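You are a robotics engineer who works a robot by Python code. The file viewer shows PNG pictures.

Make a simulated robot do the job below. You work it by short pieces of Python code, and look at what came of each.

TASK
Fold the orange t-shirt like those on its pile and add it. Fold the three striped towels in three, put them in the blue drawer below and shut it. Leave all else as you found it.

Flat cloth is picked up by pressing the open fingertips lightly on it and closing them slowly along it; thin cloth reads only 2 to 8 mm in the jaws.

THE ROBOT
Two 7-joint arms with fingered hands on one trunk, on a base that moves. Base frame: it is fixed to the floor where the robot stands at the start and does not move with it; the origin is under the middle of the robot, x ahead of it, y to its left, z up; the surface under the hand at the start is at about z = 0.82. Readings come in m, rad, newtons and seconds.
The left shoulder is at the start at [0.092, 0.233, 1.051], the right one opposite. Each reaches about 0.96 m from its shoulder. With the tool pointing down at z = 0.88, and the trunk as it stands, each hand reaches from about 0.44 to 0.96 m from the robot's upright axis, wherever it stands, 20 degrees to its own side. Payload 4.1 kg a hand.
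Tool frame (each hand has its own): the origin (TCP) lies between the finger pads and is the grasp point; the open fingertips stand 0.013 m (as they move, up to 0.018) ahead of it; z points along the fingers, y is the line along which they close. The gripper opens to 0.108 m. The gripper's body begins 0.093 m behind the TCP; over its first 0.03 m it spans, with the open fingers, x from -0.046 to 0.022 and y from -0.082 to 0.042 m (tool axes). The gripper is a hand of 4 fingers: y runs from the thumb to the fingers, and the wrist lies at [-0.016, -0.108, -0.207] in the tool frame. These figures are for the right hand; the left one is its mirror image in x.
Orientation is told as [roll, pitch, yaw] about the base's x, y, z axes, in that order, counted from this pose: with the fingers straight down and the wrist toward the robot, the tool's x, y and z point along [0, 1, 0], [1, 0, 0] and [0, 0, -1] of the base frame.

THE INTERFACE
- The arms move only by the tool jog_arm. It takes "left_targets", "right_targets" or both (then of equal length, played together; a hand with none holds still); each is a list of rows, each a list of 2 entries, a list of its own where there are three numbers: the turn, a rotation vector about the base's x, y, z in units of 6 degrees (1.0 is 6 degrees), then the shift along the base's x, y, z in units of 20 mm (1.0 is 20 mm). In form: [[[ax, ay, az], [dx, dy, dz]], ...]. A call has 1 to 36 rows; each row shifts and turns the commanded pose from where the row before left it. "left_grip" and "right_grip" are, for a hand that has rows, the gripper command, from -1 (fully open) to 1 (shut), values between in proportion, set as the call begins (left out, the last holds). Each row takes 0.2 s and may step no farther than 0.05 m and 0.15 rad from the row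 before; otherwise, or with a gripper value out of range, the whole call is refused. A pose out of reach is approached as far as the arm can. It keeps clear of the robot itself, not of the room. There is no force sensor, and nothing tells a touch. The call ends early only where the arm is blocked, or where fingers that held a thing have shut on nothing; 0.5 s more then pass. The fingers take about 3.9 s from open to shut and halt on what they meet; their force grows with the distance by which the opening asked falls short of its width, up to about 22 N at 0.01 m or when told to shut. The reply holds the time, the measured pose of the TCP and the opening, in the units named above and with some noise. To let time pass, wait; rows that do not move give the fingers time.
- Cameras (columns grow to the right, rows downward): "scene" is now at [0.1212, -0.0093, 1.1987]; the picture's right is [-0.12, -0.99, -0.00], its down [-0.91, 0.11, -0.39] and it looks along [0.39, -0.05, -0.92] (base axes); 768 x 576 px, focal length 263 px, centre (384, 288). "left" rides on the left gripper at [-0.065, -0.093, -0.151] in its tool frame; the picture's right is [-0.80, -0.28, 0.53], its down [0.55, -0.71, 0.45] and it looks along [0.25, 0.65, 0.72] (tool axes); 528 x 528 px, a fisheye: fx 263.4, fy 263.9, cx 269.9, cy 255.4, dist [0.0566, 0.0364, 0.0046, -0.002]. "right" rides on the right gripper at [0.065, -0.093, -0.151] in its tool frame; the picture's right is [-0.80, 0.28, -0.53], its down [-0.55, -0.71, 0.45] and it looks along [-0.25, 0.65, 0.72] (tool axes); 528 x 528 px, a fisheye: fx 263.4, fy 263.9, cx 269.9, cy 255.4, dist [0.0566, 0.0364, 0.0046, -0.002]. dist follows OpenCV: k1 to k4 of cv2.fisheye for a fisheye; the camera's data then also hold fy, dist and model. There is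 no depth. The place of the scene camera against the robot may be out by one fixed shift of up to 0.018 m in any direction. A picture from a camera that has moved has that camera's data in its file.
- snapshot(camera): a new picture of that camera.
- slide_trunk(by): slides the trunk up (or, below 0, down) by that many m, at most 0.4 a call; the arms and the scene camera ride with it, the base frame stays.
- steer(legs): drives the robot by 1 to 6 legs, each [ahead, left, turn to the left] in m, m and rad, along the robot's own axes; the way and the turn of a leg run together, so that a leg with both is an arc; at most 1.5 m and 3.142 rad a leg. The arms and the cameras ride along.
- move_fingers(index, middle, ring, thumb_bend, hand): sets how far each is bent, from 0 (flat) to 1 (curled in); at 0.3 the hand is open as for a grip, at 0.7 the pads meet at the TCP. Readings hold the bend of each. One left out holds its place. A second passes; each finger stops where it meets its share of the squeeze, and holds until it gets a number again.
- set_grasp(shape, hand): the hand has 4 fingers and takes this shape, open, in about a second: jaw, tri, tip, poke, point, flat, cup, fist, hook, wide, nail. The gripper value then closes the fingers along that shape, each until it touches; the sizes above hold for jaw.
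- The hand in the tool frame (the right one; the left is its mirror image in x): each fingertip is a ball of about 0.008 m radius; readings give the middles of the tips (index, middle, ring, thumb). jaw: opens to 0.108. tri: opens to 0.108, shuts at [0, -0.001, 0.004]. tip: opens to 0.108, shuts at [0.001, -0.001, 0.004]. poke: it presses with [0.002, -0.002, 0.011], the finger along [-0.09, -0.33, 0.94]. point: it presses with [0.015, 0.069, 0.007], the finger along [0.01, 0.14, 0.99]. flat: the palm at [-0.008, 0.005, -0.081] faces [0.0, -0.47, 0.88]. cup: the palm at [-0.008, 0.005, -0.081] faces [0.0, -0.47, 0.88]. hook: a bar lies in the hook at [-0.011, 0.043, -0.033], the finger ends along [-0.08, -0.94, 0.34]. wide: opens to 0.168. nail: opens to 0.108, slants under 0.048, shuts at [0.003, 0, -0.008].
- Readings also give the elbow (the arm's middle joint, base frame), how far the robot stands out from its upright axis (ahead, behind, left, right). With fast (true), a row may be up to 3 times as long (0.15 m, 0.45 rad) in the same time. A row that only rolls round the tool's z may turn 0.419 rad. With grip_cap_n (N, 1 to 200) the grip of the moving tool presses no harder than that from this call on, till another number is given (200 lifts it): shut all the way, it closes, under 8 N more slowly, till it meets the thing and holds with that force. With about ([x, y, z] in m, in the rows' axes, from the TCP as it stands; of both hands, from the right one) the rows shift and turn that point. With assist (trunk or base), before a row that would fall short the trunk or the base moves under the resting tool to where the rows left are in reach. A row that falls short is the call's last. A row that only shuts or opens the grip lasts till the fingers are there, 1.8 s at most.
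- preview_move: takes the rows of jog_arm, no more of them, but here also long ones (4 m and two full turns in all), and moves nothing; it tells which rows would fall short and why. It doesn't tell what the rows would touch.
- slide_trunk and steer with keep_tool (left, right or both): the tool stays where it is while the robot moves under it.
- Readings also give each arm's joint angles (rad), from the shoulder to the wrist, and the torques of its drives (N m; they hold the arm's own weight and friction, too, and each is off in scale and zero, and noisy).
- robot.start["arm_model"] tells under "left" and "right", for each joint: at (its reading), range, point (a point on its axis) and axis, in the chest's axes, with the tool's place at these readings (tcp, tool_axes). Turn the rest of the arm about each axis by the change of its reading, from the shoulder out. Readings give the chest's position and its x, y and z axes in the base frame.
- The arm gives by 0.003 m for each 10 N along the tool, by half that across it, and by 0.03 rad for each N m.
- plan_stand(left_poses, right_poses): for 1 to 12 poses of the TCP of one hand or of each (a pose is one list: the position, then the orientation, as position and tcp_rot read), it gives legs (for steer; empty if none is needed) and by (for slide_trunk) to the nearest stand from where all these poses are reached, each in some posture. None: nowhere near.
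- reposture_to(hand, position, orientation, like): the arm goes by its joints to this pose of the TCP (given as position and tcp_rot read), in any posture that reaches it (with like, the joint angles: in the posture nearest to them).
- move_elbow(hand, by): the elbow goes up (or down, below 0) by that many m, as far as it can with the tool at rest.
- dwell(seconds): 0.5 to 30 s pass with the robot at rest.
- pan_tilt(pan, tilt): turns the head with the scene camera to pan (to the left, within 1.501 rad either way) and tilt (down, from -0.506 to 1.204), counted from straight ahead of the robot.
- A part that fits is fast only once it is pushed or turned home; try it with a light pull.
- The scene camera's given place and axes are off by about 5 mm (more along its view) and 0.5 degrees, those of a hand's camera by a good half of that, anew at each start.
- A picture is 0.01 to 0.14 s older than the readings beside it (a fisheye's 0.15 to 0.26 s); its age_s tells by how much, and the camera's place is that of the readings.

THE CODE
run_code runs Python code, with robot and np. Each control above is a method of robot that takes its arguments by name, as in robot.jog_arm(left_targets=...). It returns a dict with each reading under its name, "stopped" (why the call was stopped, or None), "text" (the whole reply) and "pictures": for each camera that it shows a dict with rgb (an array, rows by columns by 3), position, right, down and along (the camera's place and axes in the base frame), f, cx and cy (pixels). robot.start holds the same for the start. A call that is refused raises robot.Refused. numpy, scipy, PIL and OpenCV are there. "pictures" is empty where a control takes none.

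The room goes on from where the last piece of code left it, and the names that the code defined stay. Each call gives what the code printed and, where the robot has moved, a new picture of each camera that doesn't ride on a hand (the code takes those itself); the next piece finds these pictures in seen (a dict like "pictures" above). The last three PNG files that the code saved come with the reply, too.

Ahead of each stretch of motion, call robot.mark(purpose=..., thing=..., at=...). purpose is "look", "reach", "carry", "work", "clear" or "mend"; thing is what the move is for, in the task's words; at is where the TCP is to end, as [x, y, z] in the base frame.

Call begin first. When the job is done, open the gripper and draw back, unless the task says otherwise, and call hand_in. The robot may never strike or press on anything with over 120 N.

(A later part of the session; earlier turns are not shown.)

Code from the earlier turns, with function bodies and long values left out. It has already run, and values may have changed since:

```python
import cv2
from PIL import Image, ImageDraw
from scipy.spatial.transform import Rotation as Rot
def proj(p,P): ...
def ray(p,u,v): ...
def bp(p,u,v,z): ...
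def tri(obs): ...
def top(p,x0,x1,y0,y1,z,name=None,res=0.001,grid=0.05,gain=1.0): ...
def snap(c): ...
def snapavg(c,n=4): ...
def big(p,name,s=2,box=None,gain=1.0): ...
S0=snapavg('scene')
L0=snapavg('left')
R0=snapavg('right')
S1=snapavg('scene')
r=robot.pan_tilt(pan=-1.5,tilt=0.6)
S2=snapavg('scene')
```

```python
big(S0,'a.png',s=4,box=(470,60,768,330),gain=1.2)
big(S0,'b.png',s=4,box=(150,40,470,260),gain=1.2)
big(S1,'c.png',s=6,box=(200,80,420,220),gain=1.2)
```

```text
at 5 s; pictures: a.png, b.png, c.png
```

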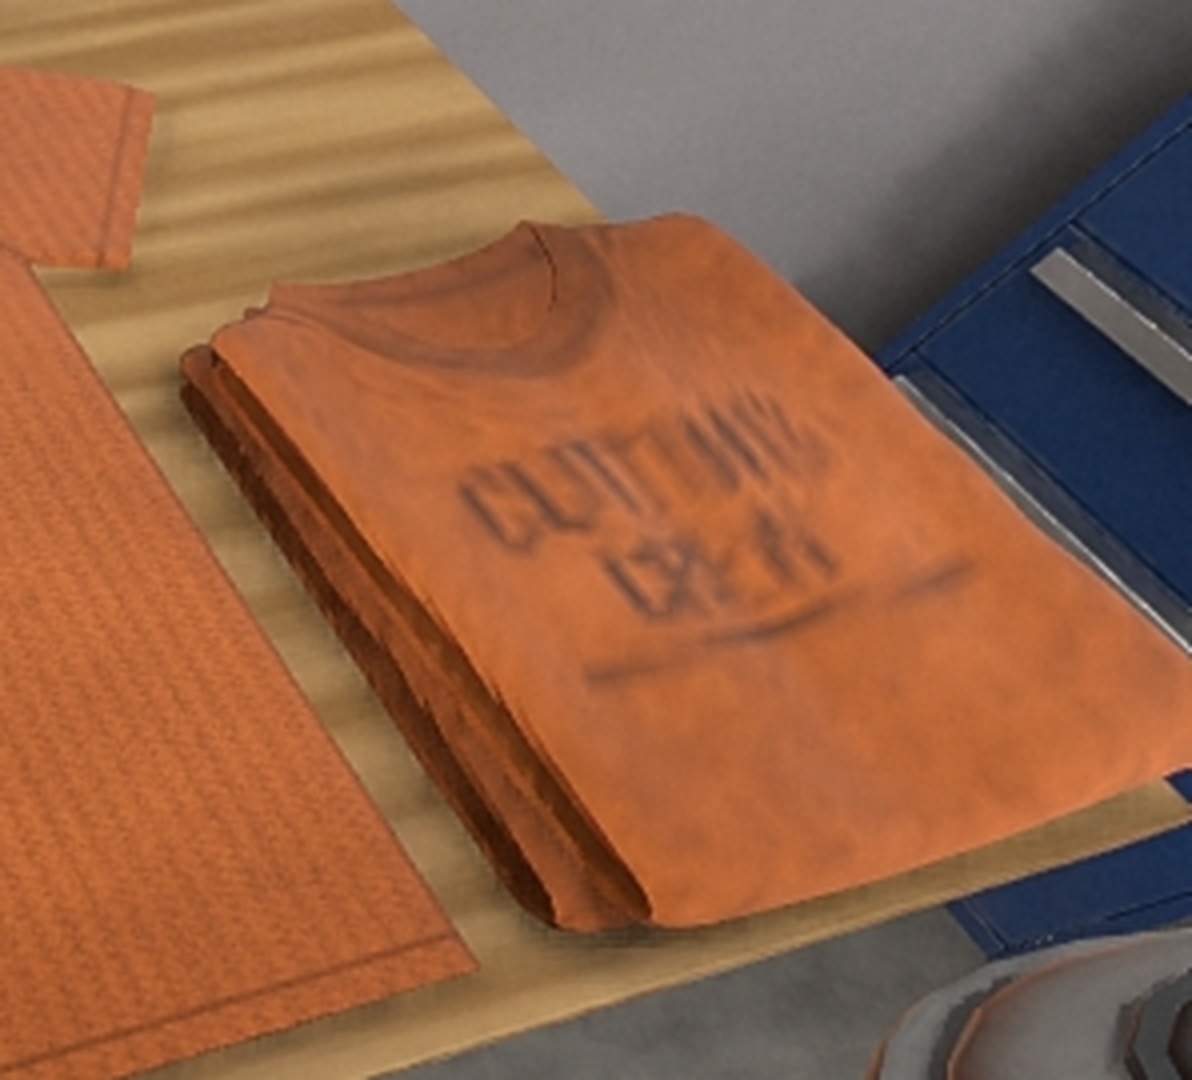

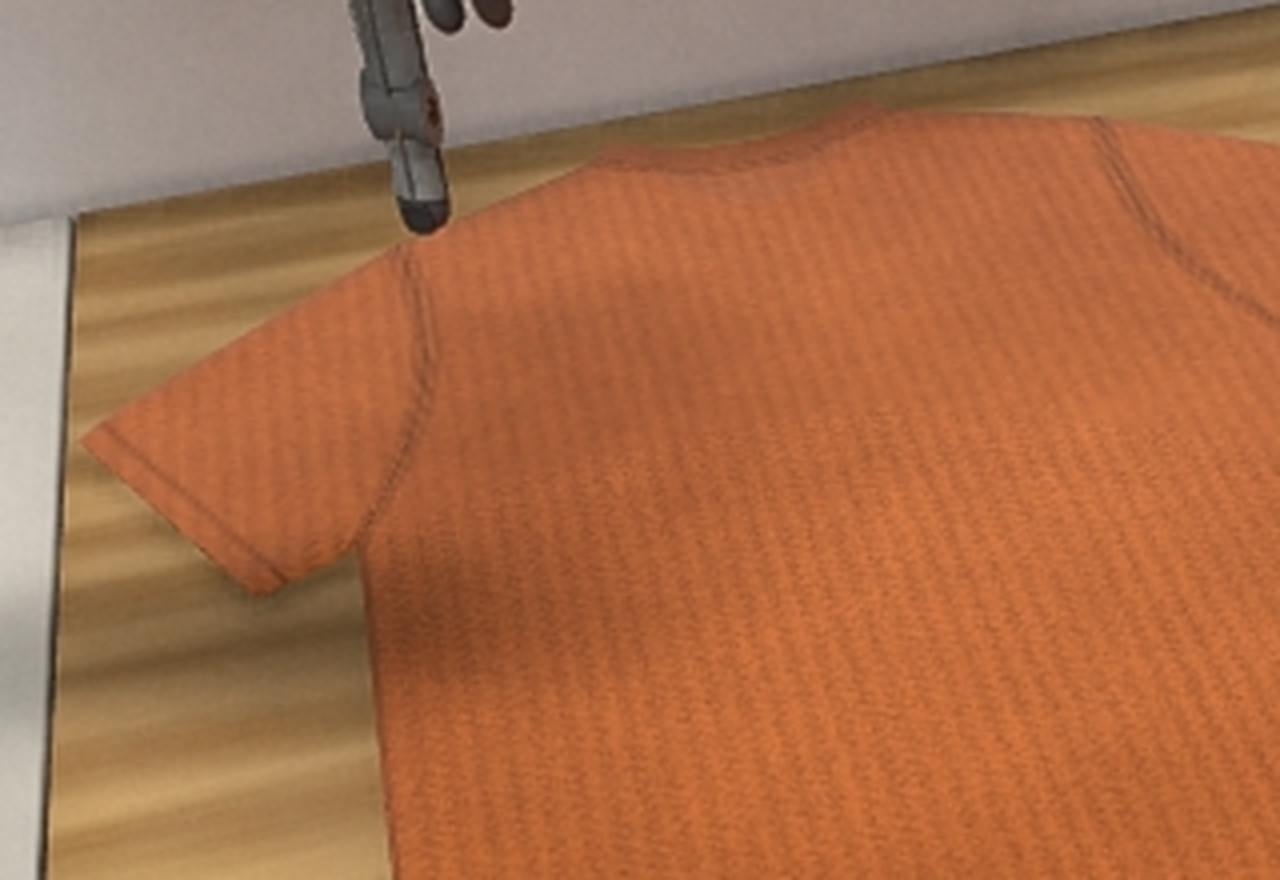

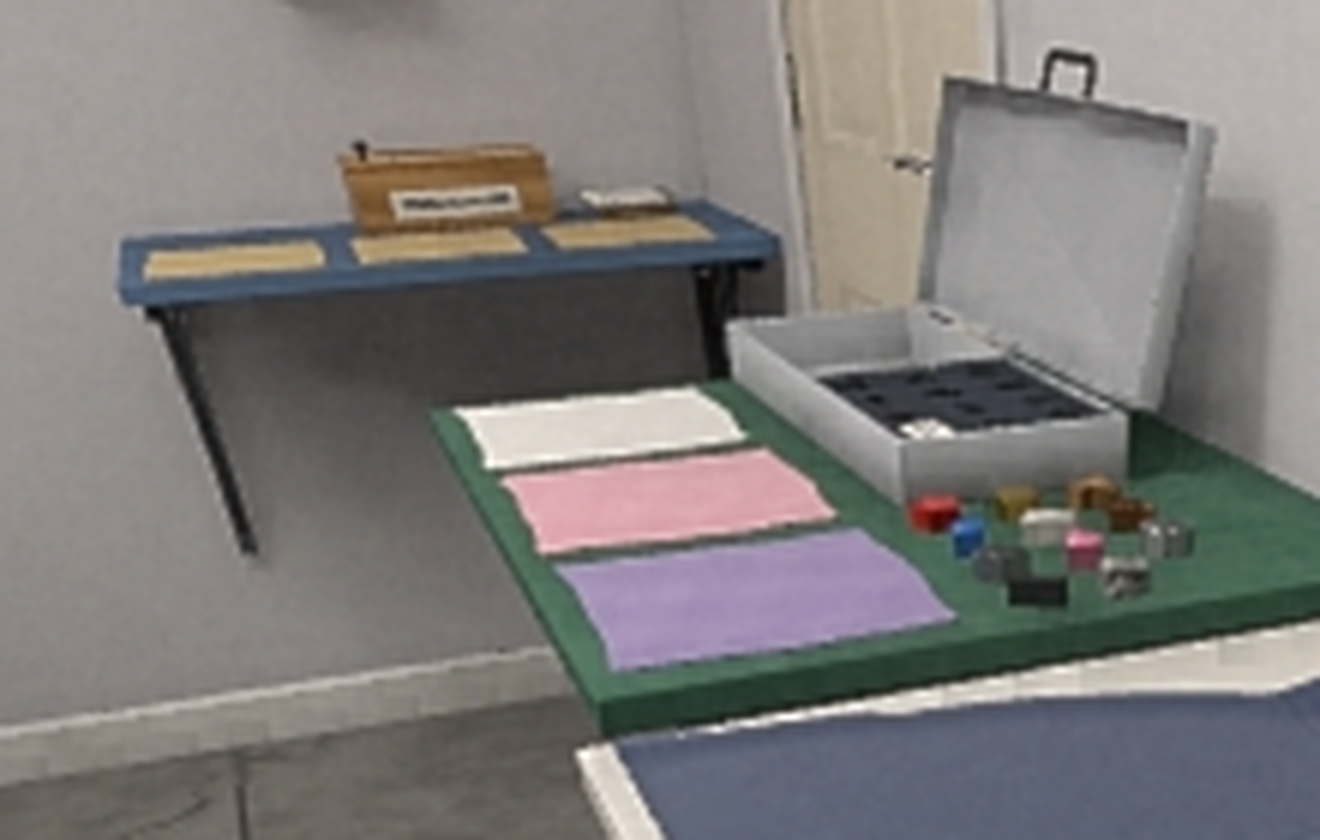

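```python
from scipy.optimize import least_squares
R0T=np.array([[0,1,0],[1,0,0],[0,0,-1.]]).T
def toolR(rpy): return Rot.from_euler('xyz',rpy).as_matrix()@R0T
def rpyof(R): return Rot.from_matrix(R@R0T.T).as_euler('xyz')
st=robot.start
def tips(r,h): return np.asarray(r[h+'_position'])+np.asarray(r[h+'_fingertips'])@toolR(r[h+'_tcp_rot']).T
def corr(p,c,shift=None):
    q=dict(p); A=np.stack([p['right'],p['down'],p['along']],1)
    B=A@Rot.from_rotvec(c[3:6]).as_matrix()
    q['position']=np.asarray(p['position'])+A@c[:3]+(0 if shift is None else shift)
    q['right'],q['down'],q['along']=B.T
    return q
obs={'rsf':[('S0',508.75,83.5),('R0',235,233.5),('L0',515,86.5),('S2',26,383)],
'rsn':[('S0',502,127.5),('R0',163,278),('S2',61,418.5)],
'rap':[('S0',477.75,126.25),('R0',139,254.5),('S2',22,450.5)],
'rss':[('S0',424.5,69.25),('R0',173,151),('L0',406,119.5)],
'lsf':[('S0',170,150.25),('L0',188.5,378.5),('S1',600,314)],
'lsn':[('S0',213.5,189.5),('L0',254.5,430.5),('S1',598.5,365.5)],
'lap':[('S0',239.5,176.75),('L0',273,405),('S1',631,383)],
'cr':[('S0',368.75,65),('R0',131,108)],
'cl':[('S0',303.75,75.25),('R0',71,78),('L0',277,204)],
'tc':[('S0',537.5,29),('L0',471.5,30),('S2',14,324)],
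'tl':[('S0',169,93.5),('S1',645,288)],
'rh':[('S0',590,302.25)],'lss':[('S0',250.5,100.75)]}
tl=tips(st,'left');tr=tips(st,'right')
known=[('S0',256.25,94.25,tl[3]),('S0',663.5,44,tr[3]),('S2',114,299.5,tr[3]),('L0',289.5,396,tl[3]),('R0',241,405,tr[3]),('R0',275,245,tr[0]),('L0',259,244.5,tl[0]),('S0',273,42,tl[0]),('S0',261,43,tl[1]),('R0',292.5,257,tr[1]),('L0',242,255,tl[1])]
P={'S0':S0,'S1':S1,'S2':S2,'L0':L0,'R0':R0}
names=list(obs)
def cams(x):
    return {k:(corr(p,x[0:6],x[18:21]) if k[0]=='S' else corr(p,x[6:12] if k[0]=='L' else x[12:18])) for k,p in P.items()}
def res(x):
    C=cams(x); out=[]
    for i,n in enumerate(names):
        X=[x[22+2*i],x[23+2*i],x[21]-(0.003 if n in('tc','tl') else 0)]
        for k,u,v in obs[n]: out+=list((proj(C[k],X)-[u,v])/0.8)
    for k,u,v,X in known: out+=list((proj(C[k],X)-[u,v])/2.0)
    out+=list(x[0:3]/0.004)+list(x[3:6]/0.007)+list(x[6:9]/0.0025)+list(x[9:12]/0.004)+list(x[12:15]/0.0025)+list(x[15:18]/0.004)+list(x[18:21]/0.01)
    return np.array(out)
x0=np.r_[np.zeros(21),0.82,np.concatenate([bp(S0,*obs[n][0][1:],0.82)[:2] for n in names])]
sol=least_squares(res,x0,loss='soft_l1');x=sol.x
print(x[:6],x[6:12],x[12:18],x[18:21],x[21]); print(np.round(sol.fun,1))
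cov=np.linalg.inv(sol.jac.T@sol.jac); print(np.sqrt(np.diag(cov))[:22])
PT={n:x[22+2*i:24+2*i] for i,n in enumerate(names)}; print(PT)
for a,b in [('rsf','lsf'),('rsn','lsn'),('rap','lap'),('tc','tl'),('cr','cl'),('rss','lss')]:
    d=PT[b]-PT[a]; print(a,b,np.linalg.norm(d),np.degrees(np.arctan2(-d[0],d[1])),(PT[a]+PT[b])/2)
CAL=x[:21].copy()
```

```text
[-0.0057 -0.0068  0.0044 -0.0012 -0.0035 -0.0007] [ 0.0018 -0.0006 -0.001   0.002   0.0028 -0.0012] [ 0.0024 -0.0013  0.0083 -0.002   0.     -0.0017] [-0.0013 -0.0004  0.0054] 0.8231579361037955
[-0.2  0.6  0.4  0.7  0.3 -0.5 -0.8  0.1 -0.2  0.1  0.5 -0.2  0.4  0.8
  0.8  0.4 -0.9 -0.4 -0.4 -1.4 -1.5 -0.5  0.1  0.5  0.3 -0.   0.4 -0.3
 -0.1  0.1 -0.2 -0.1  2.1 -0.6 -1.7  0.7  0.   0.2 -0.3  0.9  0.5 -1.2
 -0.5 -0.1 -1.4 -0.2  0.3  2.3  0.7 -0.9 -0.8 -0.7  0.1 -0.  -0.7  0.2
 -0.4 -0.2  0.5 -0.1 -0.5  1.   1.  -0.2  0.  -0.   0.  -0.  -0.4 -1.
  1.1 -0.   0.4 -0.1 -0.1 -0.6  0.3 -1.3  0.  -0.1  1.   0.8  0.3  0.5
 -0.2 -0.2  0.   0.   0.4  0.9 -1.4 -1.7  1.1 -0.2 -0.5 -0.1  0.7 -0.2
 -0.4  0.5  0.7 -0.3  1.  -0.5  3.3 -0.5  0.  -0.4 -0.1 -0.   0.5]
[0.0017 0.0042 0.0031 0.0027 0.0036 0.0028 0.0012 0.0014 0.0017 0.0034
 0.0039 0.0023 0.0011 0.0013 0.003  0.0038 0.0035 0.0034 0.0029 0.0023
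 0.0039 0.0022]
{'rsf': array([ 0.7703, -0.3731]), 'rsn': array([ 0.6264, -0.3137]), 'rap': array([ 0.6356, -0.2652]), 'rss': array([ 0.8541, -0.1857]), 'lsf': array([0.6436, 0.3728]), 'lsn': array([0.5275, 0.2683]), 'lap': array([0.5513, 0.226 ]), 'cr': array([ 0.8872, -0.0527]), 'cl': array([0.8666, 0.1022]), 'tc': array([ 1.0008, -0.5254]), 'tl': array([0.8349, 0.416 ]), 'rh': array([ 0.2283, -0.3328]), 'lss': array([0.7825, 0.2232])}
rsf lsf 0.7565470896807039 9.639589804764775 [ 0.7069 -0.0002]
rsn lsn 0.590340892661672 9.647367032876465 [ 0.5769 -0.0227]
rap lap 0.4984467495064104 9.72770816544543 [ 0.5934 -0.0196]
tc tl 0.9558200874744267 9.996949868501554 [ 0.9179 -0.0547]
cr cl 0.15623907783466015 7.559879754825891 [0.8769 0.0248]
rss lss 0.4151144166253442 9.931018128078806 [0.8183 0.0188]
at 5 s; pictures: none, as the robot has not moved
```

```python
def cal(p,c):
    return corr(p,CAL[0:6],CAL[18:21]) if c=='scene' else corr(p,CAL[6:12] if c=='left' else CAL[12:18])
def shot(c,n=3): return cal(snapavg(c,n),c)
TH=np.radians(9.7); ORG=np.zeros(2)
def Rz(a): return Rot.from_rotvec([0,0,a]).as_matrix()
def W(u,v,z): return Rz(TH)@np.array([u,v,z])+np.r_[ORG,0]
def T(P): return (np.asarray(P)-np.r_[ORG,0])@Rz(TH)
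def inT(p):
    q=dict(p); q['position']=T(p['position'])
    for k in('right','down','along'): q[k]=np.asarray(p[k])@Rz(TH)
    return q
s0,r0,l0,s2=inT(cal(S0,'scene')),inT(cal(R0,'right')),inT(cal(L0,'left')),inT(cal(S2,'scene'))
for n in PT: print(n,T([*PT[n],0]))
print(tri([(s0,470+213/4,60+335/4),(r0,131,324),(s2,101,411)]))
print(tri([(s0,470+273/4,60+283/4),(r0,185,320)]))
print(tri([(s0,470+690/4,60+213/4),(r0,314,381),(s2,184,308)]))
top(s0,0.1,0.95,-0.85,0.35,0.823,'t1.png');top(s0,0.1,0.65,-0.8,-0.25,0.855,'t2.png',res=0.0006);top(r0,0.1,0.65,-0.8,-0.25,0.855,'t3.png',res=0.0006)
AM={h:{k:np.array(v,float) for k,v in st['arm_model'][h].items()} for h in('left','right')}
def fk(h,q,full=False):
    m=AM[h]; R=np.eye(3); t=np.zeros(3); pts=[];axs=[]
    for i in range(7):
        pts.append(R@m['point'][i]+t); axs.append(R@m['axis'][i])
        Ri=Rot.from_rotvec(m['axis'][i]/np.linalg.norm(m['axis'][i])*(q[i]-m['at'][i])).as_matrix()
        t=R@(m['point'][i]-Ri@m['point'][i])+t; R=R@Ri
    p=R@m['tcp']+t; Rt=R@m['tool_axes'].T
    return (p,Rt,np.array(pts),np.array(axs)) if full else (p,Rt)
def ik(h,p,Rt,q0,it=60):
    m=AM[h]; lo=m['range'][:,0]+0.04; hi=m['range'][:,1]-0.04; q=np.clip(np.array(q0,float),lo,hi)
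    for _ in range(it):
        pp,RR,pts,axs=fk(h,q,True)
        e=np.r_[p-pp,0.3*Rot.from_matrix(Rt@RR.T).as_rotvec()]
        if np.linalg.norm(e)<3e-4: break
        J=np.vstack([np.cross(axs,pp-pts).T,0.3*axs.T]); free=np.ones(7,bool)
        for k in range(3):
            Jf=J*free; dq=Jf.T@np.linalg.solve(Jf@Jf.T+1e-4*np.eye(6),e)
            bad=((q<=lo+1e-6)&(dq<0))|((q>=hi-1e-6)&(dq>0))
            if not bad.any(): break
            free&=~bad
        dq*=min(1,0.3/max(1e-9,np.abs(dq).max())); q=np.clip(q+dq,lo,hi)
    return q,np.linalg.norm(e)
print(fk('left',st['left_joint angles']))
```

```text
rsf [ 0.6964 -0.4976  0.    ]
rsn [ 0.5646 -0.4147  0.    ]
rap [ 0.5818 -0.3685  0.    ]
rss [ 0.8106 -0.3269  0.    ]
lsf [0.6972 0.259  0.    ]
lsn [0.5651 0.1756 0.    ]
lap [0.5815 0.1299 0.    ]
cr [ 0.8656 -0.2014  0.    ]
cl [ 0.8715 -0.0453  0.    ]
tc [ 0.898  -0.6865  0.    ]
tl [0.8931 0.2693 0.    ]
rh [ 0.169  -0.3665  0.    ]
lss [0.8089 0.0882 0.    ]
(array([ 0.4771, -0.4007,  0.8547]), [[-0.3, -0.4], [1.0, 2.2], [-1.6, 0.9]])
(array([ 0.5127, -0.4597,  0.8428]), [[-0.0, -0.0], [0.0, -0.0]])
(array([ 0.4826, -0.6663,  0.856 ]), [[-0.0, 0.7], [-0.1, -0.2], [-0.4, -0.3]])
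(array([ 0.5716,  0.1143, -0.0409]), array([[ 0.0007,  1.    ,  0.0033],
       [ 1.    , -0.0007, -0.0012],
       [-0.0012,  0.0033, -1.    ]]))
at 5 s; pictures: t1.png, t2.png, t3.png
```

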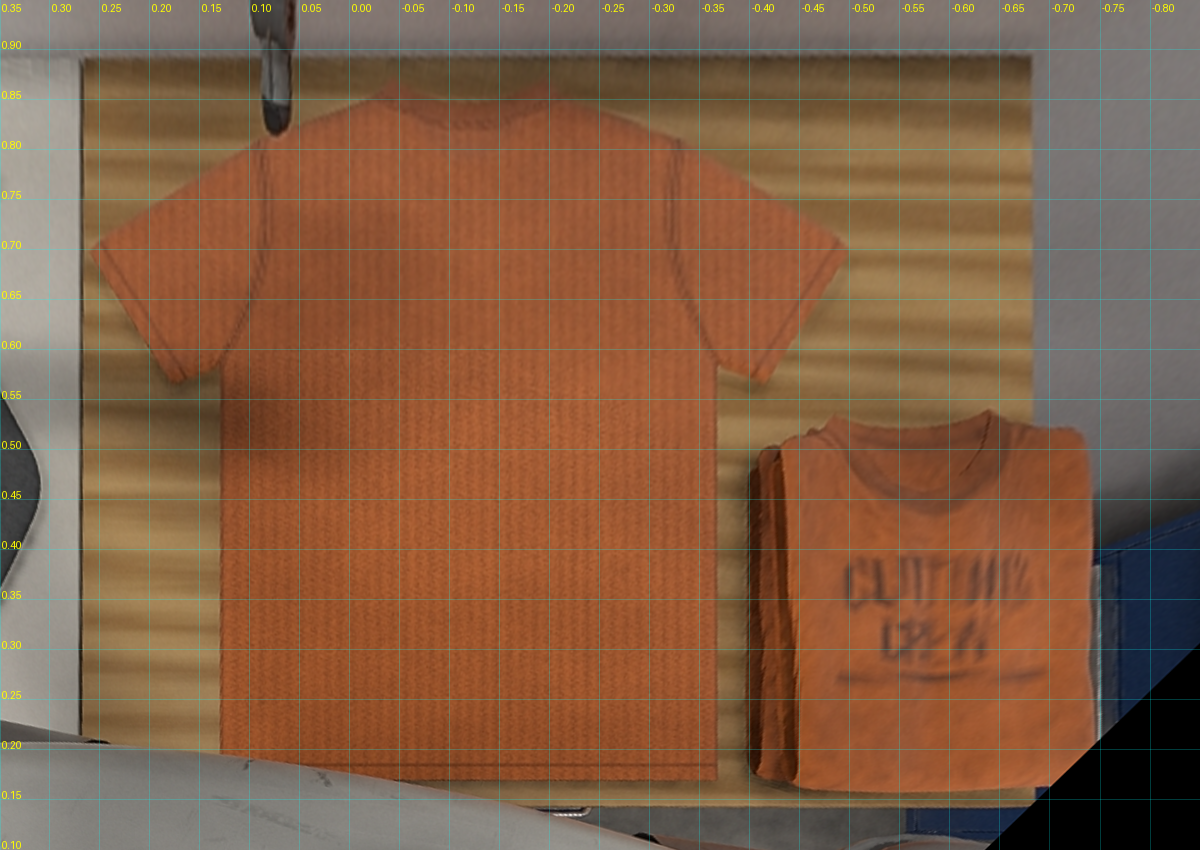

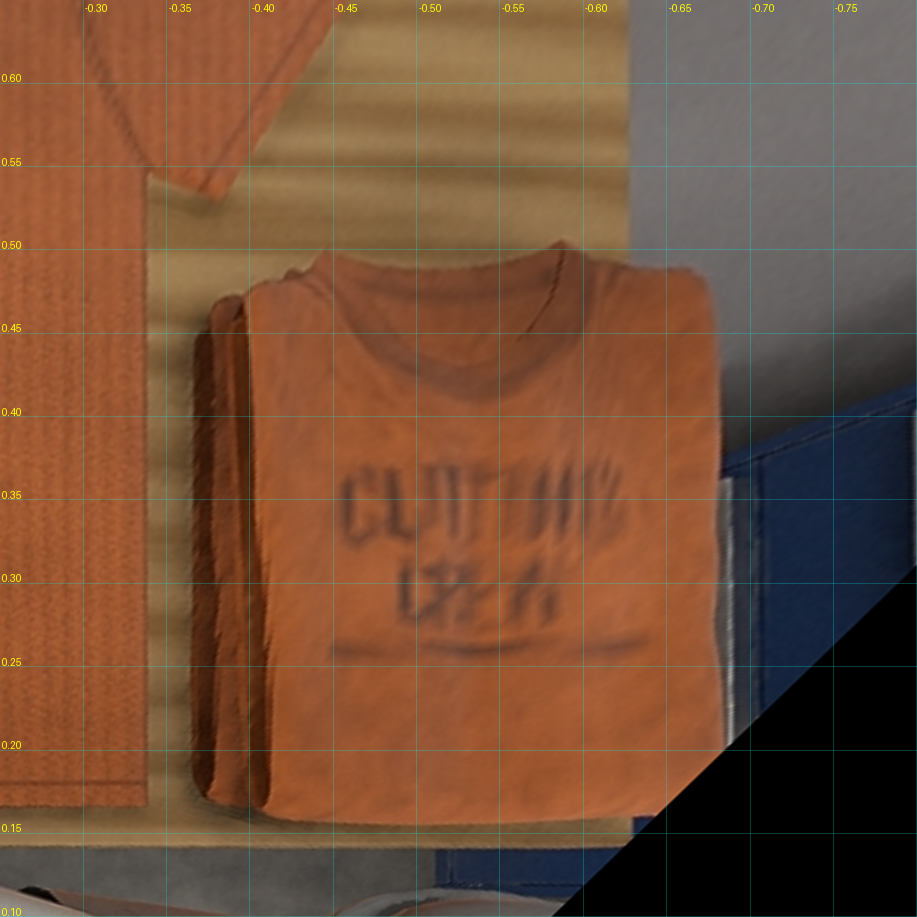

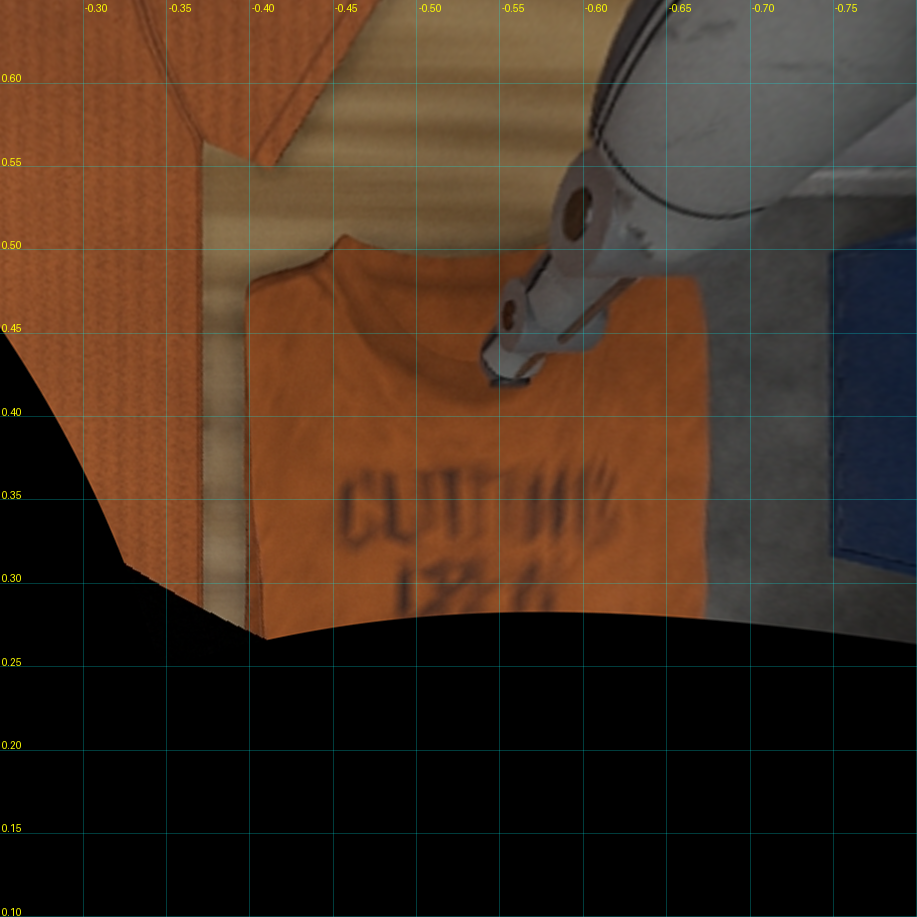

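```python
import time
def fkf(h,q):
    m=AM[h]; R=np.eye(3); t=np.zeros(3); pts=np.zeros((7,3));axs=np.zeros((7,3))
    for i in range(7):
        pts[i]=R@m['point'][i]+t; axs[i]=R@m['axis'][i]
        Ri=cv2.Rodrigues(m['axis'][i]*(q[i]-m['at'][i]))[0]
        t=R@(m['point'][i]-Ri@m['point'][i])+t; R=R@Ri
    return R@m['tcp']+t,R@m['tool_axes'].T,pts,axs
def fk(h,q,full=False):
    o=fkf(h,q); return o if full else o[:2]
t0=time.time()
q0=np.array(st['left_joint angles'])
for dz in [0,0.12]:
  for yaw in [45,0,-45,-90]:
    print('dz',dz,'yaw',yaw)
    for y in [0.35,0.2,0.05,-0.1,-0.25]:
        s=''
        for xx in np.arange(0.25,1.06,0.05):
            q,e=ik('left',np.array([xx,y,0.835-1.032-dz]),toolR([0,0,np.radians(yaw)]),q0,it=30)
            s+='#' if e<2e-3 else '.'
        print(f'{y:5.2f}',s)
print(time.time()-t0)
```

```text
dz 0 yaw 45
 0.35 ......########...
 0.20 ......#######....
 0.05 ....#########....
-0.10 .#..#######......
-0.25 #########........
dz 0 yaw 0
 0.35 .....#########...
 0.20 ......########...
 0.05 .....#########...
-0.10 ...##########....
-0.25 ###########......
dz 0 yaw -45
 0.35 ....#########....
 0.20 .....########....
 0.05 .....########....
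-0.10 ...#########.....
-0.25 ###########......
dz 0 yaw -90
 0.35 .##########......
 0.20 ....#######......
 0.05 ....#######......
-0.10 ..#########......
-0.25 #########........
dz 0.12 yaw 45
 0.35 ...#.########....
 0.20 .....########....
 0.05 ....#########....
-0.10 ....#######......
-0.25 ...#####.........
dz 0.12 yaw 0
 0.35 ....##########...
 0.20 ....##########...
 0.05 .##.#########....
-0.10 .###########.....
-0.25 ##########.......
dz 0.12 yaw -45
 0.35 ..#.########.....
 0.20 ....#########....
 0.05 ....#########....
-0.10 .###########.....
-0.25 ###########......
dz 0.12 yaw -90
 0.35 .##########......
 0.20 ...########......
 0.05 ...########......
-0.10 .##########......
-0.25 #########........
3.570119857788086
at 5 s; pictures: none, as the robot has not moved
```

```python
from scipy.spatial.transform import Slerp
def state():
    return robot.snapshot(camera='scene')
def meas(n=3):
    rs=[state() for _ in range(n)]
    out={}
    for h in('left','right'):
        out[h]=(np.mean([r[h+'_position'] for r in rs],0),Rot.from_matrix([toolR(r[h+'_tcp_rot']) for r in rs]).mean().as_matrix())
    return out
def rows_of(cur,poses):
    rows=[];p,R=cur
    for q,Q in poses:
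        rows.append([(Rot.from_matrix(Q@R.T).as_rotvec()/np.radians(6)).tolist(),((np.asarray(q)-p)/0.02).tolist()]);p,R=np.asarray(q),Q
    return rows
def ori(yaw,lean=0,tilt=0,roll=0,pitch=0):
    # table axes; lean about tool y, tilt about tool x, then roll about u, pitch about v (degrees)
    return Rot.from_euler('xy',[roll,pitch],degrees=True).as_matrix()@toolR([0,0,np.radians(yaw)])@Rot.from_euler('yx',[lean,tilt],degrees=True).as_matrix()
def PW(u,v,z,R): return (W(u,v,z),Rz(TH)@R)
r=state(); print(r.keys())
CMD=meas()
def virt(pose,stand):
    u0,v0,hd,dz=stand; p,R=pose; M=Rz(-np.radians(hd))
    return (M@(np.asarray(p)-[u0,v0,dz]),M@R)
def tryit(stand,Lp,Rp):
    o=robot.preview_move(left_targets=rows_of(CMD['left'],[virt(p,stand) for p in Lp]),right_targets=rows_of(CMD['right'],[virt(p,stand) for p in Rp]))
    return o
Rp=[([0.688,-0.45,0.92],ori(90)),([0.688,-0.45,0.835],ori(90)),([0.688,-0.256,1.0],ori(90)),([0.688,-0.06,0.85],ori(90))]
Lp=[([0.19,-0.32,0.92],ori(-90)),([0.19,-0.32,0.835],ori(-90)),([0.19,-0.256,0.89],ori(-90)),([0.19,-0.19,0.85],ori(-90))]
o=tryit((-0.07,-0.119,0,0.15),Lp,Rp); print(o)
```

```text
dict_keys(['stopped', 'text', 'taken', 'pictures'])
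Traceback (most recent call last):
  File "code9", line 21, in <module>
    CMD=meas()
  File "code9", line 9, in meas
    out[h]=(np.mean([r[h+'_position'] for r in rs],0),Rot.from_matrix([toolR(r[h+'_tcp_rot']) for r in rs]).mean().as_matrix())
                     ~^^^^^^^^^^^^^^^
KeyError: 'left_position'
at 5 s; pictures: none, as the robot has not moved
```

```python
def meas(r): return {h:(np.array(r[h+'_position'],float),toolR(r[h+'_tcp_rot'])) for h in('left','right')}
CMD=meas(st)
def virt(pose,stand):
    u0,v0,hd,dz=stand; p,R=pose; M=Rz(-np.radians(hd))
    return (M@(np.asarray(p)-[u0,v0,dz]),M@R)
def tryit(stand,Lp,Rp):
    o=robot.preview_move(left_targets=rows_of(CMD['left'],[virt(p,stand) for p in Lp]),right_targets=rows_of(CMD['right'],[virt(p,stand) for p in Rp]))
    return o
Rp=[([0.688,-0.45,0.92],ori(90)),([0.688,-0.45,0.835],ori(90)),([0.688,-0.256,1.0],ori(90)),([0.688,-0.06,0.85],ori(90))]
Lp=[([0.19,-0.32,0.92],ori(-90)),([0.19,-0.32,0.835],ori(-90)),([0.19,-0.256,0.89],ori(-90)),([0.19,-0.19,0.85],ori(-90))]
t0=time.time();o=tryit((-0.07,-0.119,0,0.15),Lp,Rp); print(o,time.time()-t0)
```

```text
{'stopped': None, 'text': 'right hand would fall short: row 1, 2, 3, 4 (row 1: joint 7 at its end (1 is at the shoulder); short by 0.265 m and 1.239 rad; another posture of the arm reaches the last pose; with assist the robot looks for a place from which the rows are in reach)\nleft fingertips at the last pose, as now bent (base frame): [[0.25, -0.131, 0.697], [0.269, -0.132, 0.697], [0.287, -0.132, 0.701], [0.266, -0.009, 0.699]]\nright fingertips at the last pose, as now bent (base frame): [[0.748, 0.121, 0.697], [0.767, 0.122, 0.697], [0.785, 0.122, 0.701], [0.764, -0.001, 0.699]]', 'right hand would fall short': 'row 1, 2, 3, 4 (row 1: joint 7 at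 its end (1 is at the shoulder); short by 0.265 m and 1.239 rad; another posture of the arm reaches the last pose; with assist the robot looks for a place from which the rows are in reach)', 'left fingertips at the last pose, as now bent (base frame)': [[0.25, -0.131, 0.697], [0.269, -0.132, 0.697], [0.287, -0.132, 0.701], [0.266, -0.009, 0.699]], 'right fingertips at the last pose, as now bent (base frame)': [[0.748, 0.121, 0.697], [0.767, 0.122, 0.697], [0.785, 0.122, 0.701], [0.764, -0.001, 0.699]], 'pictures': {}} 0.5087161064147949
at 5 s; pictures: scene
```

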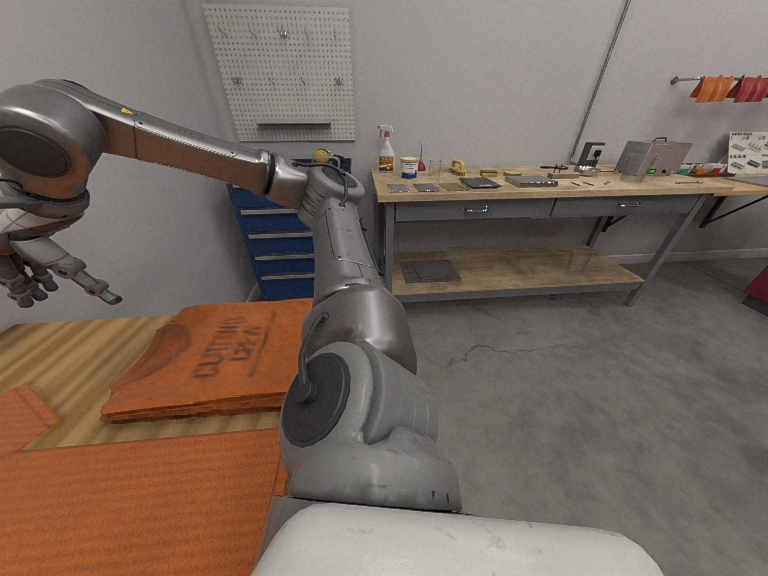

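```python
qL=np.array(st['left_joint angles']);qR=np.array(st['right_joint angles'])
def flip(q):
    q=q.copy(); q[4]+=-np.sign(q[4])*np.pi; q[5]*=-1; q[6]+=-np.sign(q[6])*np.pi; return q
print(fk('right',qR)[0],fk('right',flip(qR))[0],flip(qR)); print(fk('right',qL))
for h,q0,y in[('right',qR,-0.25),('right',flip(qR),-0.25),('left',qL,0.25)]:
  for xx in [0.45,0.72]:
    print(h,xx)
    qq,e=ik(h,np.array([xx,y,-0.33]),ori(0),q0)
    for sg in(1,-1):
        q=qq.copy()
        for yaw in np.arange(0,sg*181,sg*15):
            q,e=ik(h,np.array([xx,y,-0.33]),ori(yaw),q)
            if yaw%45==0 or e>2e-3: print('  ',yaw,np.round(q,2),round(e,3))
            if e>2e-3: break
```

```text
[ 0.5428 -0.3872 -0.0041] [ 0.5951 -0.4999  0.0358] [ 0.993   1.621  -0.48    1.833   1.5286 -1.41    0.5266]
(array([ 0.5718, -0.1122, -0.0405]), array([[-0.0006,  1.    ,  0.0034],
       [ 1.    ,  0.0006, -0.0007],
       [-0.0007,  0.0034, -1.    ]]))
right 0.45
   0 [ 0.6   1.26 -0.79  2.37 -2.46  1.34 -1.91] 0.0
   45 [ 0.84  1.48 -1.21  2.14 -1.89  0.57 -2.96] 0.0
   75 [ 1.94  1.12 -2.53  2.08 -2.82 -0.18 -2.03] 0.004
   0 [ 0.6   1.26 -0.79  2.37 -2.46  1.34 -1.91] 0.0
   -45 [ 0.88  1.04 -1.04  2.31 -2.44  1.95 -1.09] 0.0
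   -90 [ 1.21  0.93 -1.42  2.01 -1.94  1.97 -0.24] 0.0
   -135 [ 1.14  0.92 -1.35  1.75 -1.59  1.96  0.3 ] 0.0
   -180 [ 1.01  0.99 -1.22  1.62 -1.31  1.79  0.83] 0.0
right 0.72
   0 [ 0.92  0.91 -0.84  1.45 -2.28  1.1  -2.44] 0.0
   30 [ 1.22  1.07 -1.45  1.37 -1.7   0.58 -2.96] 0.037
   0 [ 0.92  0.91 -0.84  1.45 -2.28  1.1  -2.44] 0.0
   -45 [ 1.    0.74 -0.83  1.41 -2.59  1.63 -1.7 ] 0.0
   -90 [ 1.13  0.54 -0.84  1.02 -2.59  1.97 -1.15] 0.0
   -135 [ 1.39  0.29 -1.04  0.13 -2.25  1.92 -0.74] 0.0
   -150 [ 1.37  0.28 -0.35  0.07 -2.82  1.97 -0.57] 0.013
right 0.45
   0 [ 0.06  0.06 -0.16  2.47 -0.05 -1.89  0.16] 0.0
   45 [ 0.12  0.19  0.09  2.44  0.7  -1.97 -0.34] 0.0
   90 [ 0.23  0.49  0.04  2.24  1.35 -1.97 -0.73] 0.0
   135 [ 0.46  0.77 -0.3   2.05  1.74 -1.97 -1.26] 0.0
   180 [ 0.83  0.93 -0.85  2.01  1.87 -1.97 -1.86] 0.0
   0 [ 0.06  0.06 -0.16  2.47 -0.05 -1.89  0.16] 0.0
   -45 [ 0.11 -0.14 -0.25  2.27 -0.72 -1.95  0.63] 0.0
   -90 [ 0.22 -0.36 -0.05  1.99 -1.15 -1.97  1.12] 0.023
right 0.72
   0 [ 0.83  0.87 -0.96  1.73  0.63 -1.18  1.03] 0.0
   45 [ 0.96  0.98 -1.05  1.59  1.35 -0.83 -0.03] 0.0
   90 [ 1.1   0.8  -0.96  1.12  1.9  -1.29 -1.19] 0.0
   135 [ 1.22  0.49 -0.74  0.61  1.61 -1.9  -2.01] 0.01
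   0 [ 0.83  0.87 -0.96  1.73  0.63 -1.18  1.03] 0.0
   -45 [ 0.87  0.66 -0.93  1.61  0.44 -1.73  1.67] 0.0
   -90 [ 1.16  0.59 -1.23  1.32  0.92 -1.95  2.46] 0.0
   -135 [ 1.35  0.4  -1.41  0.74  1.45 -1.97  2.94] 0.0
   -150 [ 1.4   0.2  -1.47  0.25  1.56 -1.97  2.9 ] 0.018
left 0.45
   0 [ 0.06  0.08 -0.18  2.47 -0.04 -1.88  0.19] 0.0
   45 [ 0.12 -0.12 -0.27  2.28 -0.71 -1.97  0.66] 0.0
   90 [ 0.22 -0.36 -0.05  1.99 -1.15 -1.97  1.13] 0.024
   0 [ 0.06  0.08 -0.18  2.47 -0.04 -1.88  0.19] 0.0
   -45 [ 0.12  0.19  0.09  2.44  0.7  -1.97 -0.34] 0.0
   -90 [ 0.23  0.49  0.04  2.24  1.34 -1.97 -0.73] 0.0
   -135 [ 0.47  0.77 -0.31  2.05  1.74 -1.97 -1.25] 0.0
   -180 [ 0.83  0.93 -0.85  2.01  1.87 -1.97 -1.86] 0.0
left 0.72
   0 [ 0.98  0.97 -1.21  1.75  0.69 -1.06  1.19] 0.0
   45 [ 1.    0.76 -1.15  1.64  0.61 -1.64  1.83] 0.0
   90 [ 1.16  0.58 -1.22  1.32  0.91 -1.96  2.45] 0.0
   135 [ 1.36  0.4  -1.42  0.74  1.46 -1.97  2.94] 0.0
   150 [ 1.4   0.2  -1.47  0.25  1.56 -1.97  2.9 ] 0.018
   0 [ 0.98  0.97 -1.21  1.75  0.69 -1.06  1.19] 0.0
   -45 [ 1.14  1.04 -1.34  1.6   1.45 -0.65  0.02] 0.0
   -90 [ 1.18  0.83 -1.14  1.11  2.04 -1.21 -1.23] 0.0
   -135 [ 1.22  0.48 -0.74  0.6   1.61 -1.9  -2.01] 0.01
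at 5 s; pictures: none, as the robot has not moved
```

```python
def prevL(stand,Lp):
    o=robot.preview_move(left_targets=rows_of(CMD['left'],[virt(p,stand) for p in Lp]))
    return o.get('left hand would fall short','ok')
vc=-0.119
for stand in [(-0.07,vc,0,0.15),(-0.07,vc,0,0.10),(-0.05,vc,0,0.12),(-0.09,vc,0,0.10),(-0.09,vc,0,0.05)]:
    far=[([0.688,0.21,0.92],ori(-90)),([0.688,0.21,0.835],ori(-90)),([0.688,0.018,1.0],ori(-90)),([0.688,-0.18,0.85],ori(-90)),([0.688,-0.18,0.85],ori(-90,roll=25))]
    near=[([0.19,-0.32,0.92],ori(-90)),([0.19,-0.32,0.835],ori(-90)),([0.19,-0.256,0.89],ori(-90)),([0.19,-0.19,0.85],ori(-90)),([0.19,-0.19,0.85],ori(-90,roll=-25))]
    print(stand,'\n far',prevL(stand,far),'\n near',prevL(stand,near))
```

```text
(-0.07, -0.119, 0, 0.15) 
 far row 5 (row 5: the arm is stretched; short by 0.001 m and 0.244 rad; no clear posture reaches the last pose from here; it does with the base 0.1 m ahead and 0.0 to the left; it does with the tool turned by [0.0, -0.471, -0.227] rad about the base axes; with assist the robot looks for a place from which the rows are in reach) 
 near ok
(-0.07, -0.119, 0, 0.1) 
 far row 5 (row 5: the arm is stretched; short by 0.001 m and 0.14 rad; no clear posture reaches the last pose from here; it does with the base 0.1 m ahead and 0.0 to the left; it does with the tool turned by [0.0, -0.471, -0.227] rad about the base axes; with assist the robot looks for a place from which the rows are in reach) 
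 near ok
(-0.05, -0.119, 0, 0.12) 
 far ok 
 near ok
(-0.09, -0.119, 0, 0.1) 
 far row 2, 4, 5 (row 2: the arm is stretched; short by 0.065 m and 0.017 rad; no clear posture reaches the last pose from here; it does with the base 0.1 m ahead and 0.0 to the left; it does with the tool turned by [0.0, -0.471, -0.227] rad about the base axes; with assist the robot looks for a place from which the rows are in reach) 
 near ok
(-0.09, -0.119, 0, 0.05) 
 far row 2, 5 (row 2: the arm is stretched; short by 0.085 m and 0.0 rad; no clear posture reaches the last pose from here; it does with the base 0.1 m ahead and 0.0 to the left; it does with the tool turned by [0.0, -0.471, -0.227] rad about the base axes; with assist the robot looks for a place from which the rows are in reach) 
 near ok
at 5 s; pictures: scene
```

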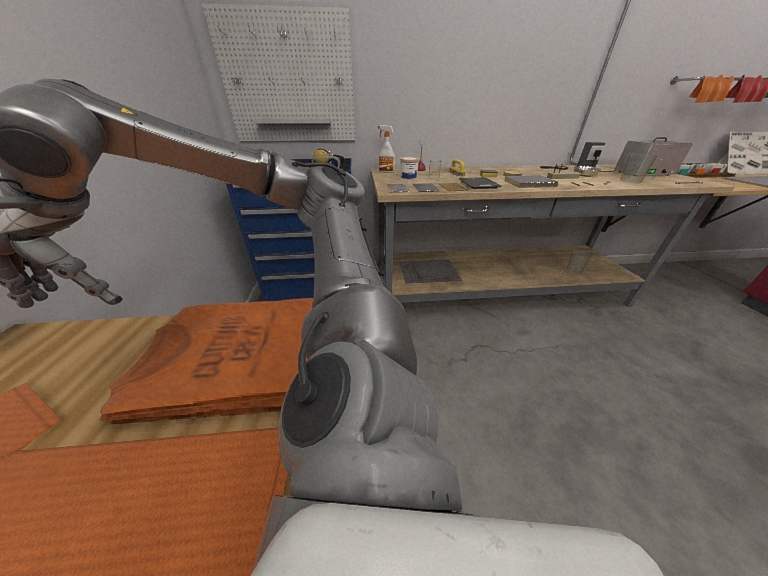

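```python
LAST=st
def upd(r,rebase=False):
    global LAST,CMD
    LAST=r
    if rebase: CMD=meas(r)
    if r.get('stopped'): print('STOPPED:',r['stopped'])
    return r
def leg_to(cur,tgt):
    th=(tgt[2]-cur[2]+np.pi)%(2*np.pi)-np.pi; d=Rz(-cur[2])[:2,:2]@(np.array(tgt[:2])-cur[:2])
    if abs(th)>1e-4:
        V=np.array([[np.sin(th),-(1-np.cos(th))],[1-np.cos(th),np.sin(th)]])/th; d=np.linalg.solve(V,d)
    return [float(d[0]),float(d[1]),float(th)]
def standW(u,v,hd): return np.r_[W(u,v,0)[:2],TH+np.radians(hd)]
def show(r=None):
    r=r or LAST
    b=r['robot x, y, heading']; print('t',r['t'],'base',np.round(T([b[0],b[1],0])[:2],3),round(np.degrees(b[2]-TH),1),'chest z',r['chest position'][2])
    for h in('left','right'):
        R=Rz(-TH)@toolR(r[h+'_tcp_rot'])
        print(h,'tcp',T(r[h+'_position']),'cmd',T(CMD[h][0]),'rpy',np.round(np.degrees(rpyof(R)),1),'w',r[h+'_width'],'bend',r[h+'_bend'])
        print('   tips',np.round(T(tips(r,h)),4).tolist(),'\n   q',r[h+'_joint angles'],'tau',r[h+'_joint torques'])
robot.mark(purpose='reach',thing='orange t-shirt',at=W(0.688,-0.45,0.92).tolist())
upd(robot.slide_trunk(by=0.12),True)
upd(robot.steer(legs=[leg_to(np.array(LAST['robot x, y, heading']),standW(-0.05,vc,0))]),True)
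upd(robot.pan_tilt(pan=0,tilt=1.0),True)
show()
s=inT(shot('scene'));top(s,0.1,0.95,-0.85,0.35,0.823,'t1.png')
```

```text
t 10.7 base [-0.052 -0.118] 0.2 chest z 1.1524
left tcp [ 0.5272 -0.0037  1.1079] cmd [ 0.5272 -0.0037  1.1079] rpy [0.1 0.2 0.4] w 0.1078 bend [0.3, 0.3, 0.3, 0.3]
   tips [[0.5875, -0.013, 1.1037], [0.5888, 0.0063, 1.1045], [0.5889, 0.0244, 1.1079], [0.4662, 0.0034, 1.1062]] 
   q [1.466, 0.998, -0.986, 2.285, 1.194, -1.714, 1.527] tau [21.5, 7.46, 5.34, -0.51, -1.37, 0.16, -0.27]
right tcp [ 0.5013 -0.5062  1.1432] cmd [ 0.5013 -0.5062  1.1432] rpy [0.1 0.1 0.5] w 0.108 bend [0.3, 0.3, 0.3, 0.3]
   tips [[0.5624, -0.4967, 1.1394], [0.5632, -0.5155, 1.139], [0.5635, -0.5337, 1.1428], [0.4401, -0.5138, 1.1414]] 
   q [0.988, 1.621, -0.475, 1.834, -1.611, 1.41, -2.615] tau [15.59, 12.27, 10.43, -1.52, 0.53, -0.5, -0.01]
at 11 s; pictures: scene, t1.png
```

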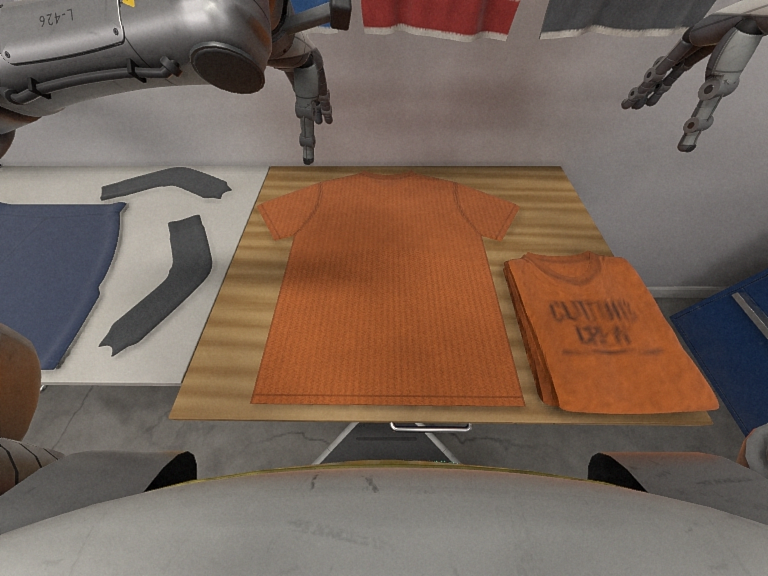

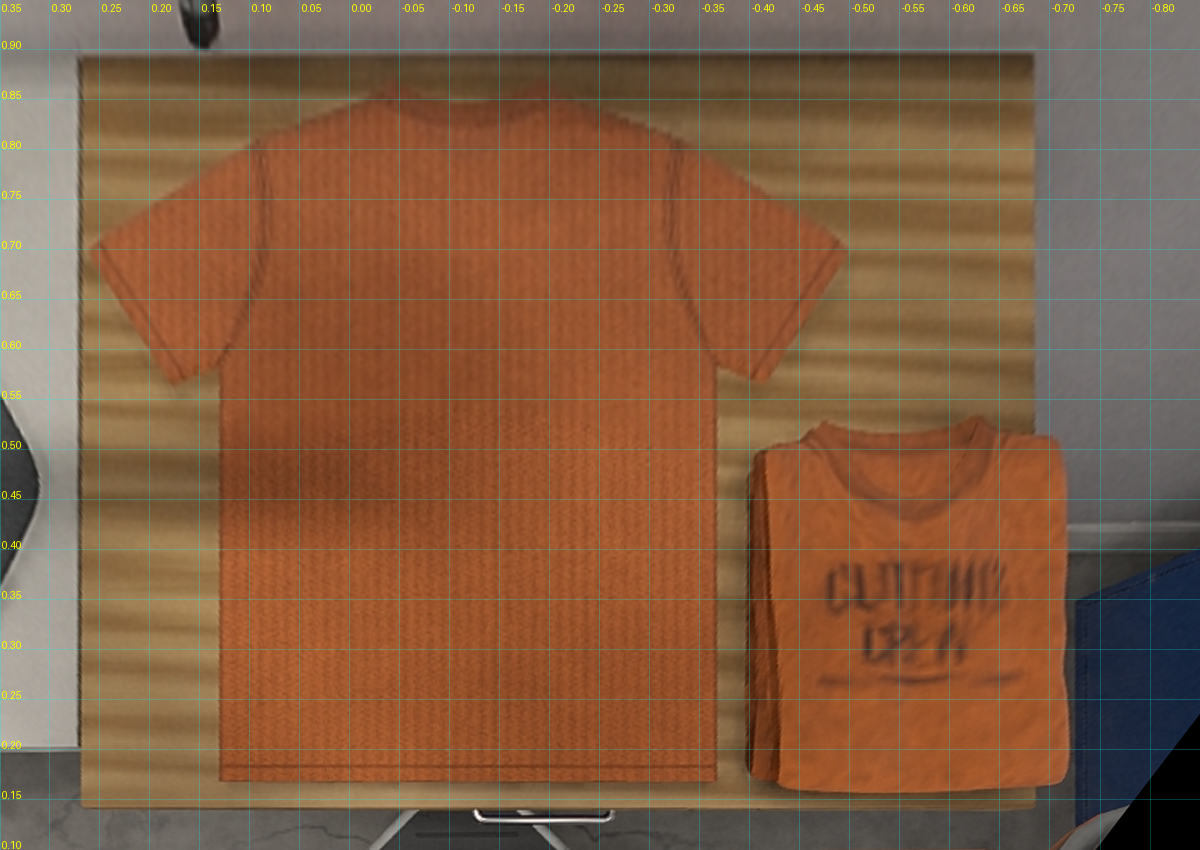

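```python
S3=cal(snapavg('scene'),'scene'); s3=inT(S3)
for px in[(362,30),(505,40),(540,38),(330,32)]:
    d=ray(s3,*px)
    print(px,[np.round(s3['position']+d*(uu-s3['position'][0])/d[0],3) for uu in(0.78,0.85)])
def chest(r=None):
    r=r or LAST; return np.array(r['chest position']),np.array(r['chest axes']).T
def ikw(h,pose,q0):
    c,C=chest(); return ik(h,C.T@(pose[0]-c),C.T@pose[1],q0)
def fkw(h,q):
    c,C=chest(); p,R,pts,_=fkf(h,q); return c+C@p,C@R,c+pts@C.T
qa=np.array(LAST['right_joint angles'])
for tg in [PW(0.62,-0.45,0.98,ori(75)),PW(0.55,-0.45,1.0,ori(45))]:
    qb,e=ikw('right',tg,[1.1,1.1,-1.0,1.5,1.7,-1.0,-0.6]); print(qb,e)
    for a in np.linspace(0,1,9):
        p,R,pts=fkw('right',qa+(qb-qa)*a); print(np.round(T(p),2),np.round(T(pts[6]),2),np.round(T(pts[3]),2))
```

```text
(362, 30) [array([ 0.78 , -0.066,  1.177]), array([ 0.85 , -0.062,  1.16 ])]
(505, 40) [array([ 0.78 , -0.346,  1.162]), array([ 0.85 , -0.369,  1.144])]
(540, 38) [array([ 0.78 , -0.413,  1.165]), array([ 0.85 , -0.443,  1.147])]
(330, 32) [array([ 0.78 , -0.004,  1.174]), array([0.85 , 0.007, 1.157])]
[ 1.1361  1.2204 -0.898   1.5404  2.006  -1.2501 -0.7926] 0.0002775125361851151
[ 0.5  -0.5   1.15] [ 0.42 -0.52  1.31] [ 0.15 -0.72  1.24]
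[ 0.5  -0.38  1.21] [ 0.43 -0.5   1.33] [ 0.16 -0.71  1.23]
[ 0.51 -0.33  1.34] [ 0.45 -0.49  1.36] [ 0.18 -0.71  1.22]
[ 0.57 -0.37  1.44] [ 0.48 -0.51  1.38] [ 0.2  -0.7   1.21]
[ 0.67 -0.47  1.46] [ 0.53 -0.55  1.37] [ 0.22 -0.7   1.2 ]
[ 0.75 -0.55  1.37] [ 0.58 -0.57  1.33] [ 0.23 -0.69  1.19]
[ 0.78 -0.58  1.21] [ 0.61 -0.58  1.27] [ 0.25 -0.68  1.18]
[ 0.73 -0.53  1.06] [ 0.63 -0.56  1.2 ] [ 0.26 -0.67  1.17]
[ 0.62 -0.45  0.98] [ 0.62 -0.53  1.14] [ 0.28 -0.66  1.17]
[ 1.0438  1.5189 -0.9376  2.0604  1.6768 -0.9106  0.0218] 1.300444373606956e-06
[ 0.5  -0.5   1.15] [ 0.42 -0.52  1.31] [ 0.15 -0.72  1.24]
[ 0.48 -0.38  1.19] [ 0.42 -0.49  1.32] [ 0.15 -0.72  1.23]
[ 0.47 -0.31  1.29] [ 0.41 -0.47  1.34] [ 0.16 -0.72  1.23]
[ 0.5  -0.31  1.38] [ 0.43 -0.47  1.36] [ 0.16 -0.71  1.22]
[ 0.57 -0.36  1.42] [ 0.45 -0.49  1.36] [ 0.17 -0.71  1.22]
[ 0.65 -0.43  1.37] [ 0.49 -0.51  1.34] [ 0.17 -0.71  1.22]
[ 0.68 -0.48  1.25] [ 0.51 -0.52  1.29] [ 0.18 -0.71  1.21]
[ 0.65 -0.48  1.11] [ 0.52 -0.52  1.23] [ 0.18 -0.71  1.21]
[ 0.55 -0.45  1.  ] [ 0.51 -0.51  1.16] [ 0.19 -0.71  1.21]
at 11 s; pictures: none, as the robot has not moved
```

```python
tg=PW(0.54,-0.45,1.03,ori(45))
qb,e=ikw('right',tg,[1.1,1.2,-1.0,1.9,1.6,-1.0,0.0]);print(qb,e)
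r=upd(robot.reposture_to(hand='right',position=tg[0].tolist(),orientation=rpyof(tg[1]).tolist(),like=qb.tolist()))
CMD['right']=tg
show()
def prev(Lp=None,Rp=None):
    kw={}
    if Lp: kw['left_targets']=rows_of(CMD['left'],Lp)
    if Rp: kw['right_targets']=rows_of(CMD['right'],Rp)
    o=robot.preview_move(**kw)
    return '\n'.join(l for l in o['text'].split('\n') if 'fingertips at' not in l)
Rp=[PW(0.688,-0.45,0.92,ori(90)),PW(0.688,-0.45,0.835,ori(90)),PW(0.688,-0.256,1.0,ori(90)),PW(0.688,-0.06,0.85,ori(90))]
Lp=[PW(0.19,-0.32,0.92,ori(-90)),PW(0.19,-0.32,0.835,ori(-90)),PW(0.19,-0.256,0.89,ori(-90)),PW(0.19,-0.19,0.85,ori(-90))]
print(prev(Lp,Rp))
```

```text
[ 1.0576  1.5481 -0.8767  2.0798  1.7264 -0.9646  0.0296] 7.952324657887938e-06
t 15.8 base [-0.052 -0.118] 0.2 chest z 1.1525
left tcp [ 0.5273 -0.0035  1.1079] cmd [ 0.5272 -0.0037  1.1079] rpy [0.1 0.2 0.4] w 0.1078 bend [0.3, 0.3, 0.3, 0.3]
   tips [[0.5875, -0.0128, 1.1037], [0.5889, 0.0065, 1.1045], [0.589, 0.0246, 1.1079], [0.4662, 0.0036, 1.1062]] 
   q [1.466, 0.998, -0.986, 2.285, 1.194, -1.716, 1.529] tau [21.82, 7.58, 4.89, -0.36, -1.41, 0.15, -0.27]
right tcp [ 0.54   -0.4499  1.0298] cmd [ 0.54 -0.45  1.03] rpy [-0.  -0.1 45.1] w 0.108 bend [0.3, 0.3, 0.3, 0.3]
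   tips [[0.5769, -0.4002, 1.0262], [0.5906, -0.4131, 1.0258], [0.6036, -0.4258, 1.0297], [0.5018, -0.4983, 1.0278]] 
   q [1.052, 1.559, -0.867, 2.094, 1.728, -0.96, 0.035] tau [16.97, 11.93, 10.95, -0.65, -0.74, 1.08, 0.01]
every row is in reach
at 16 s; pictures: scene
```

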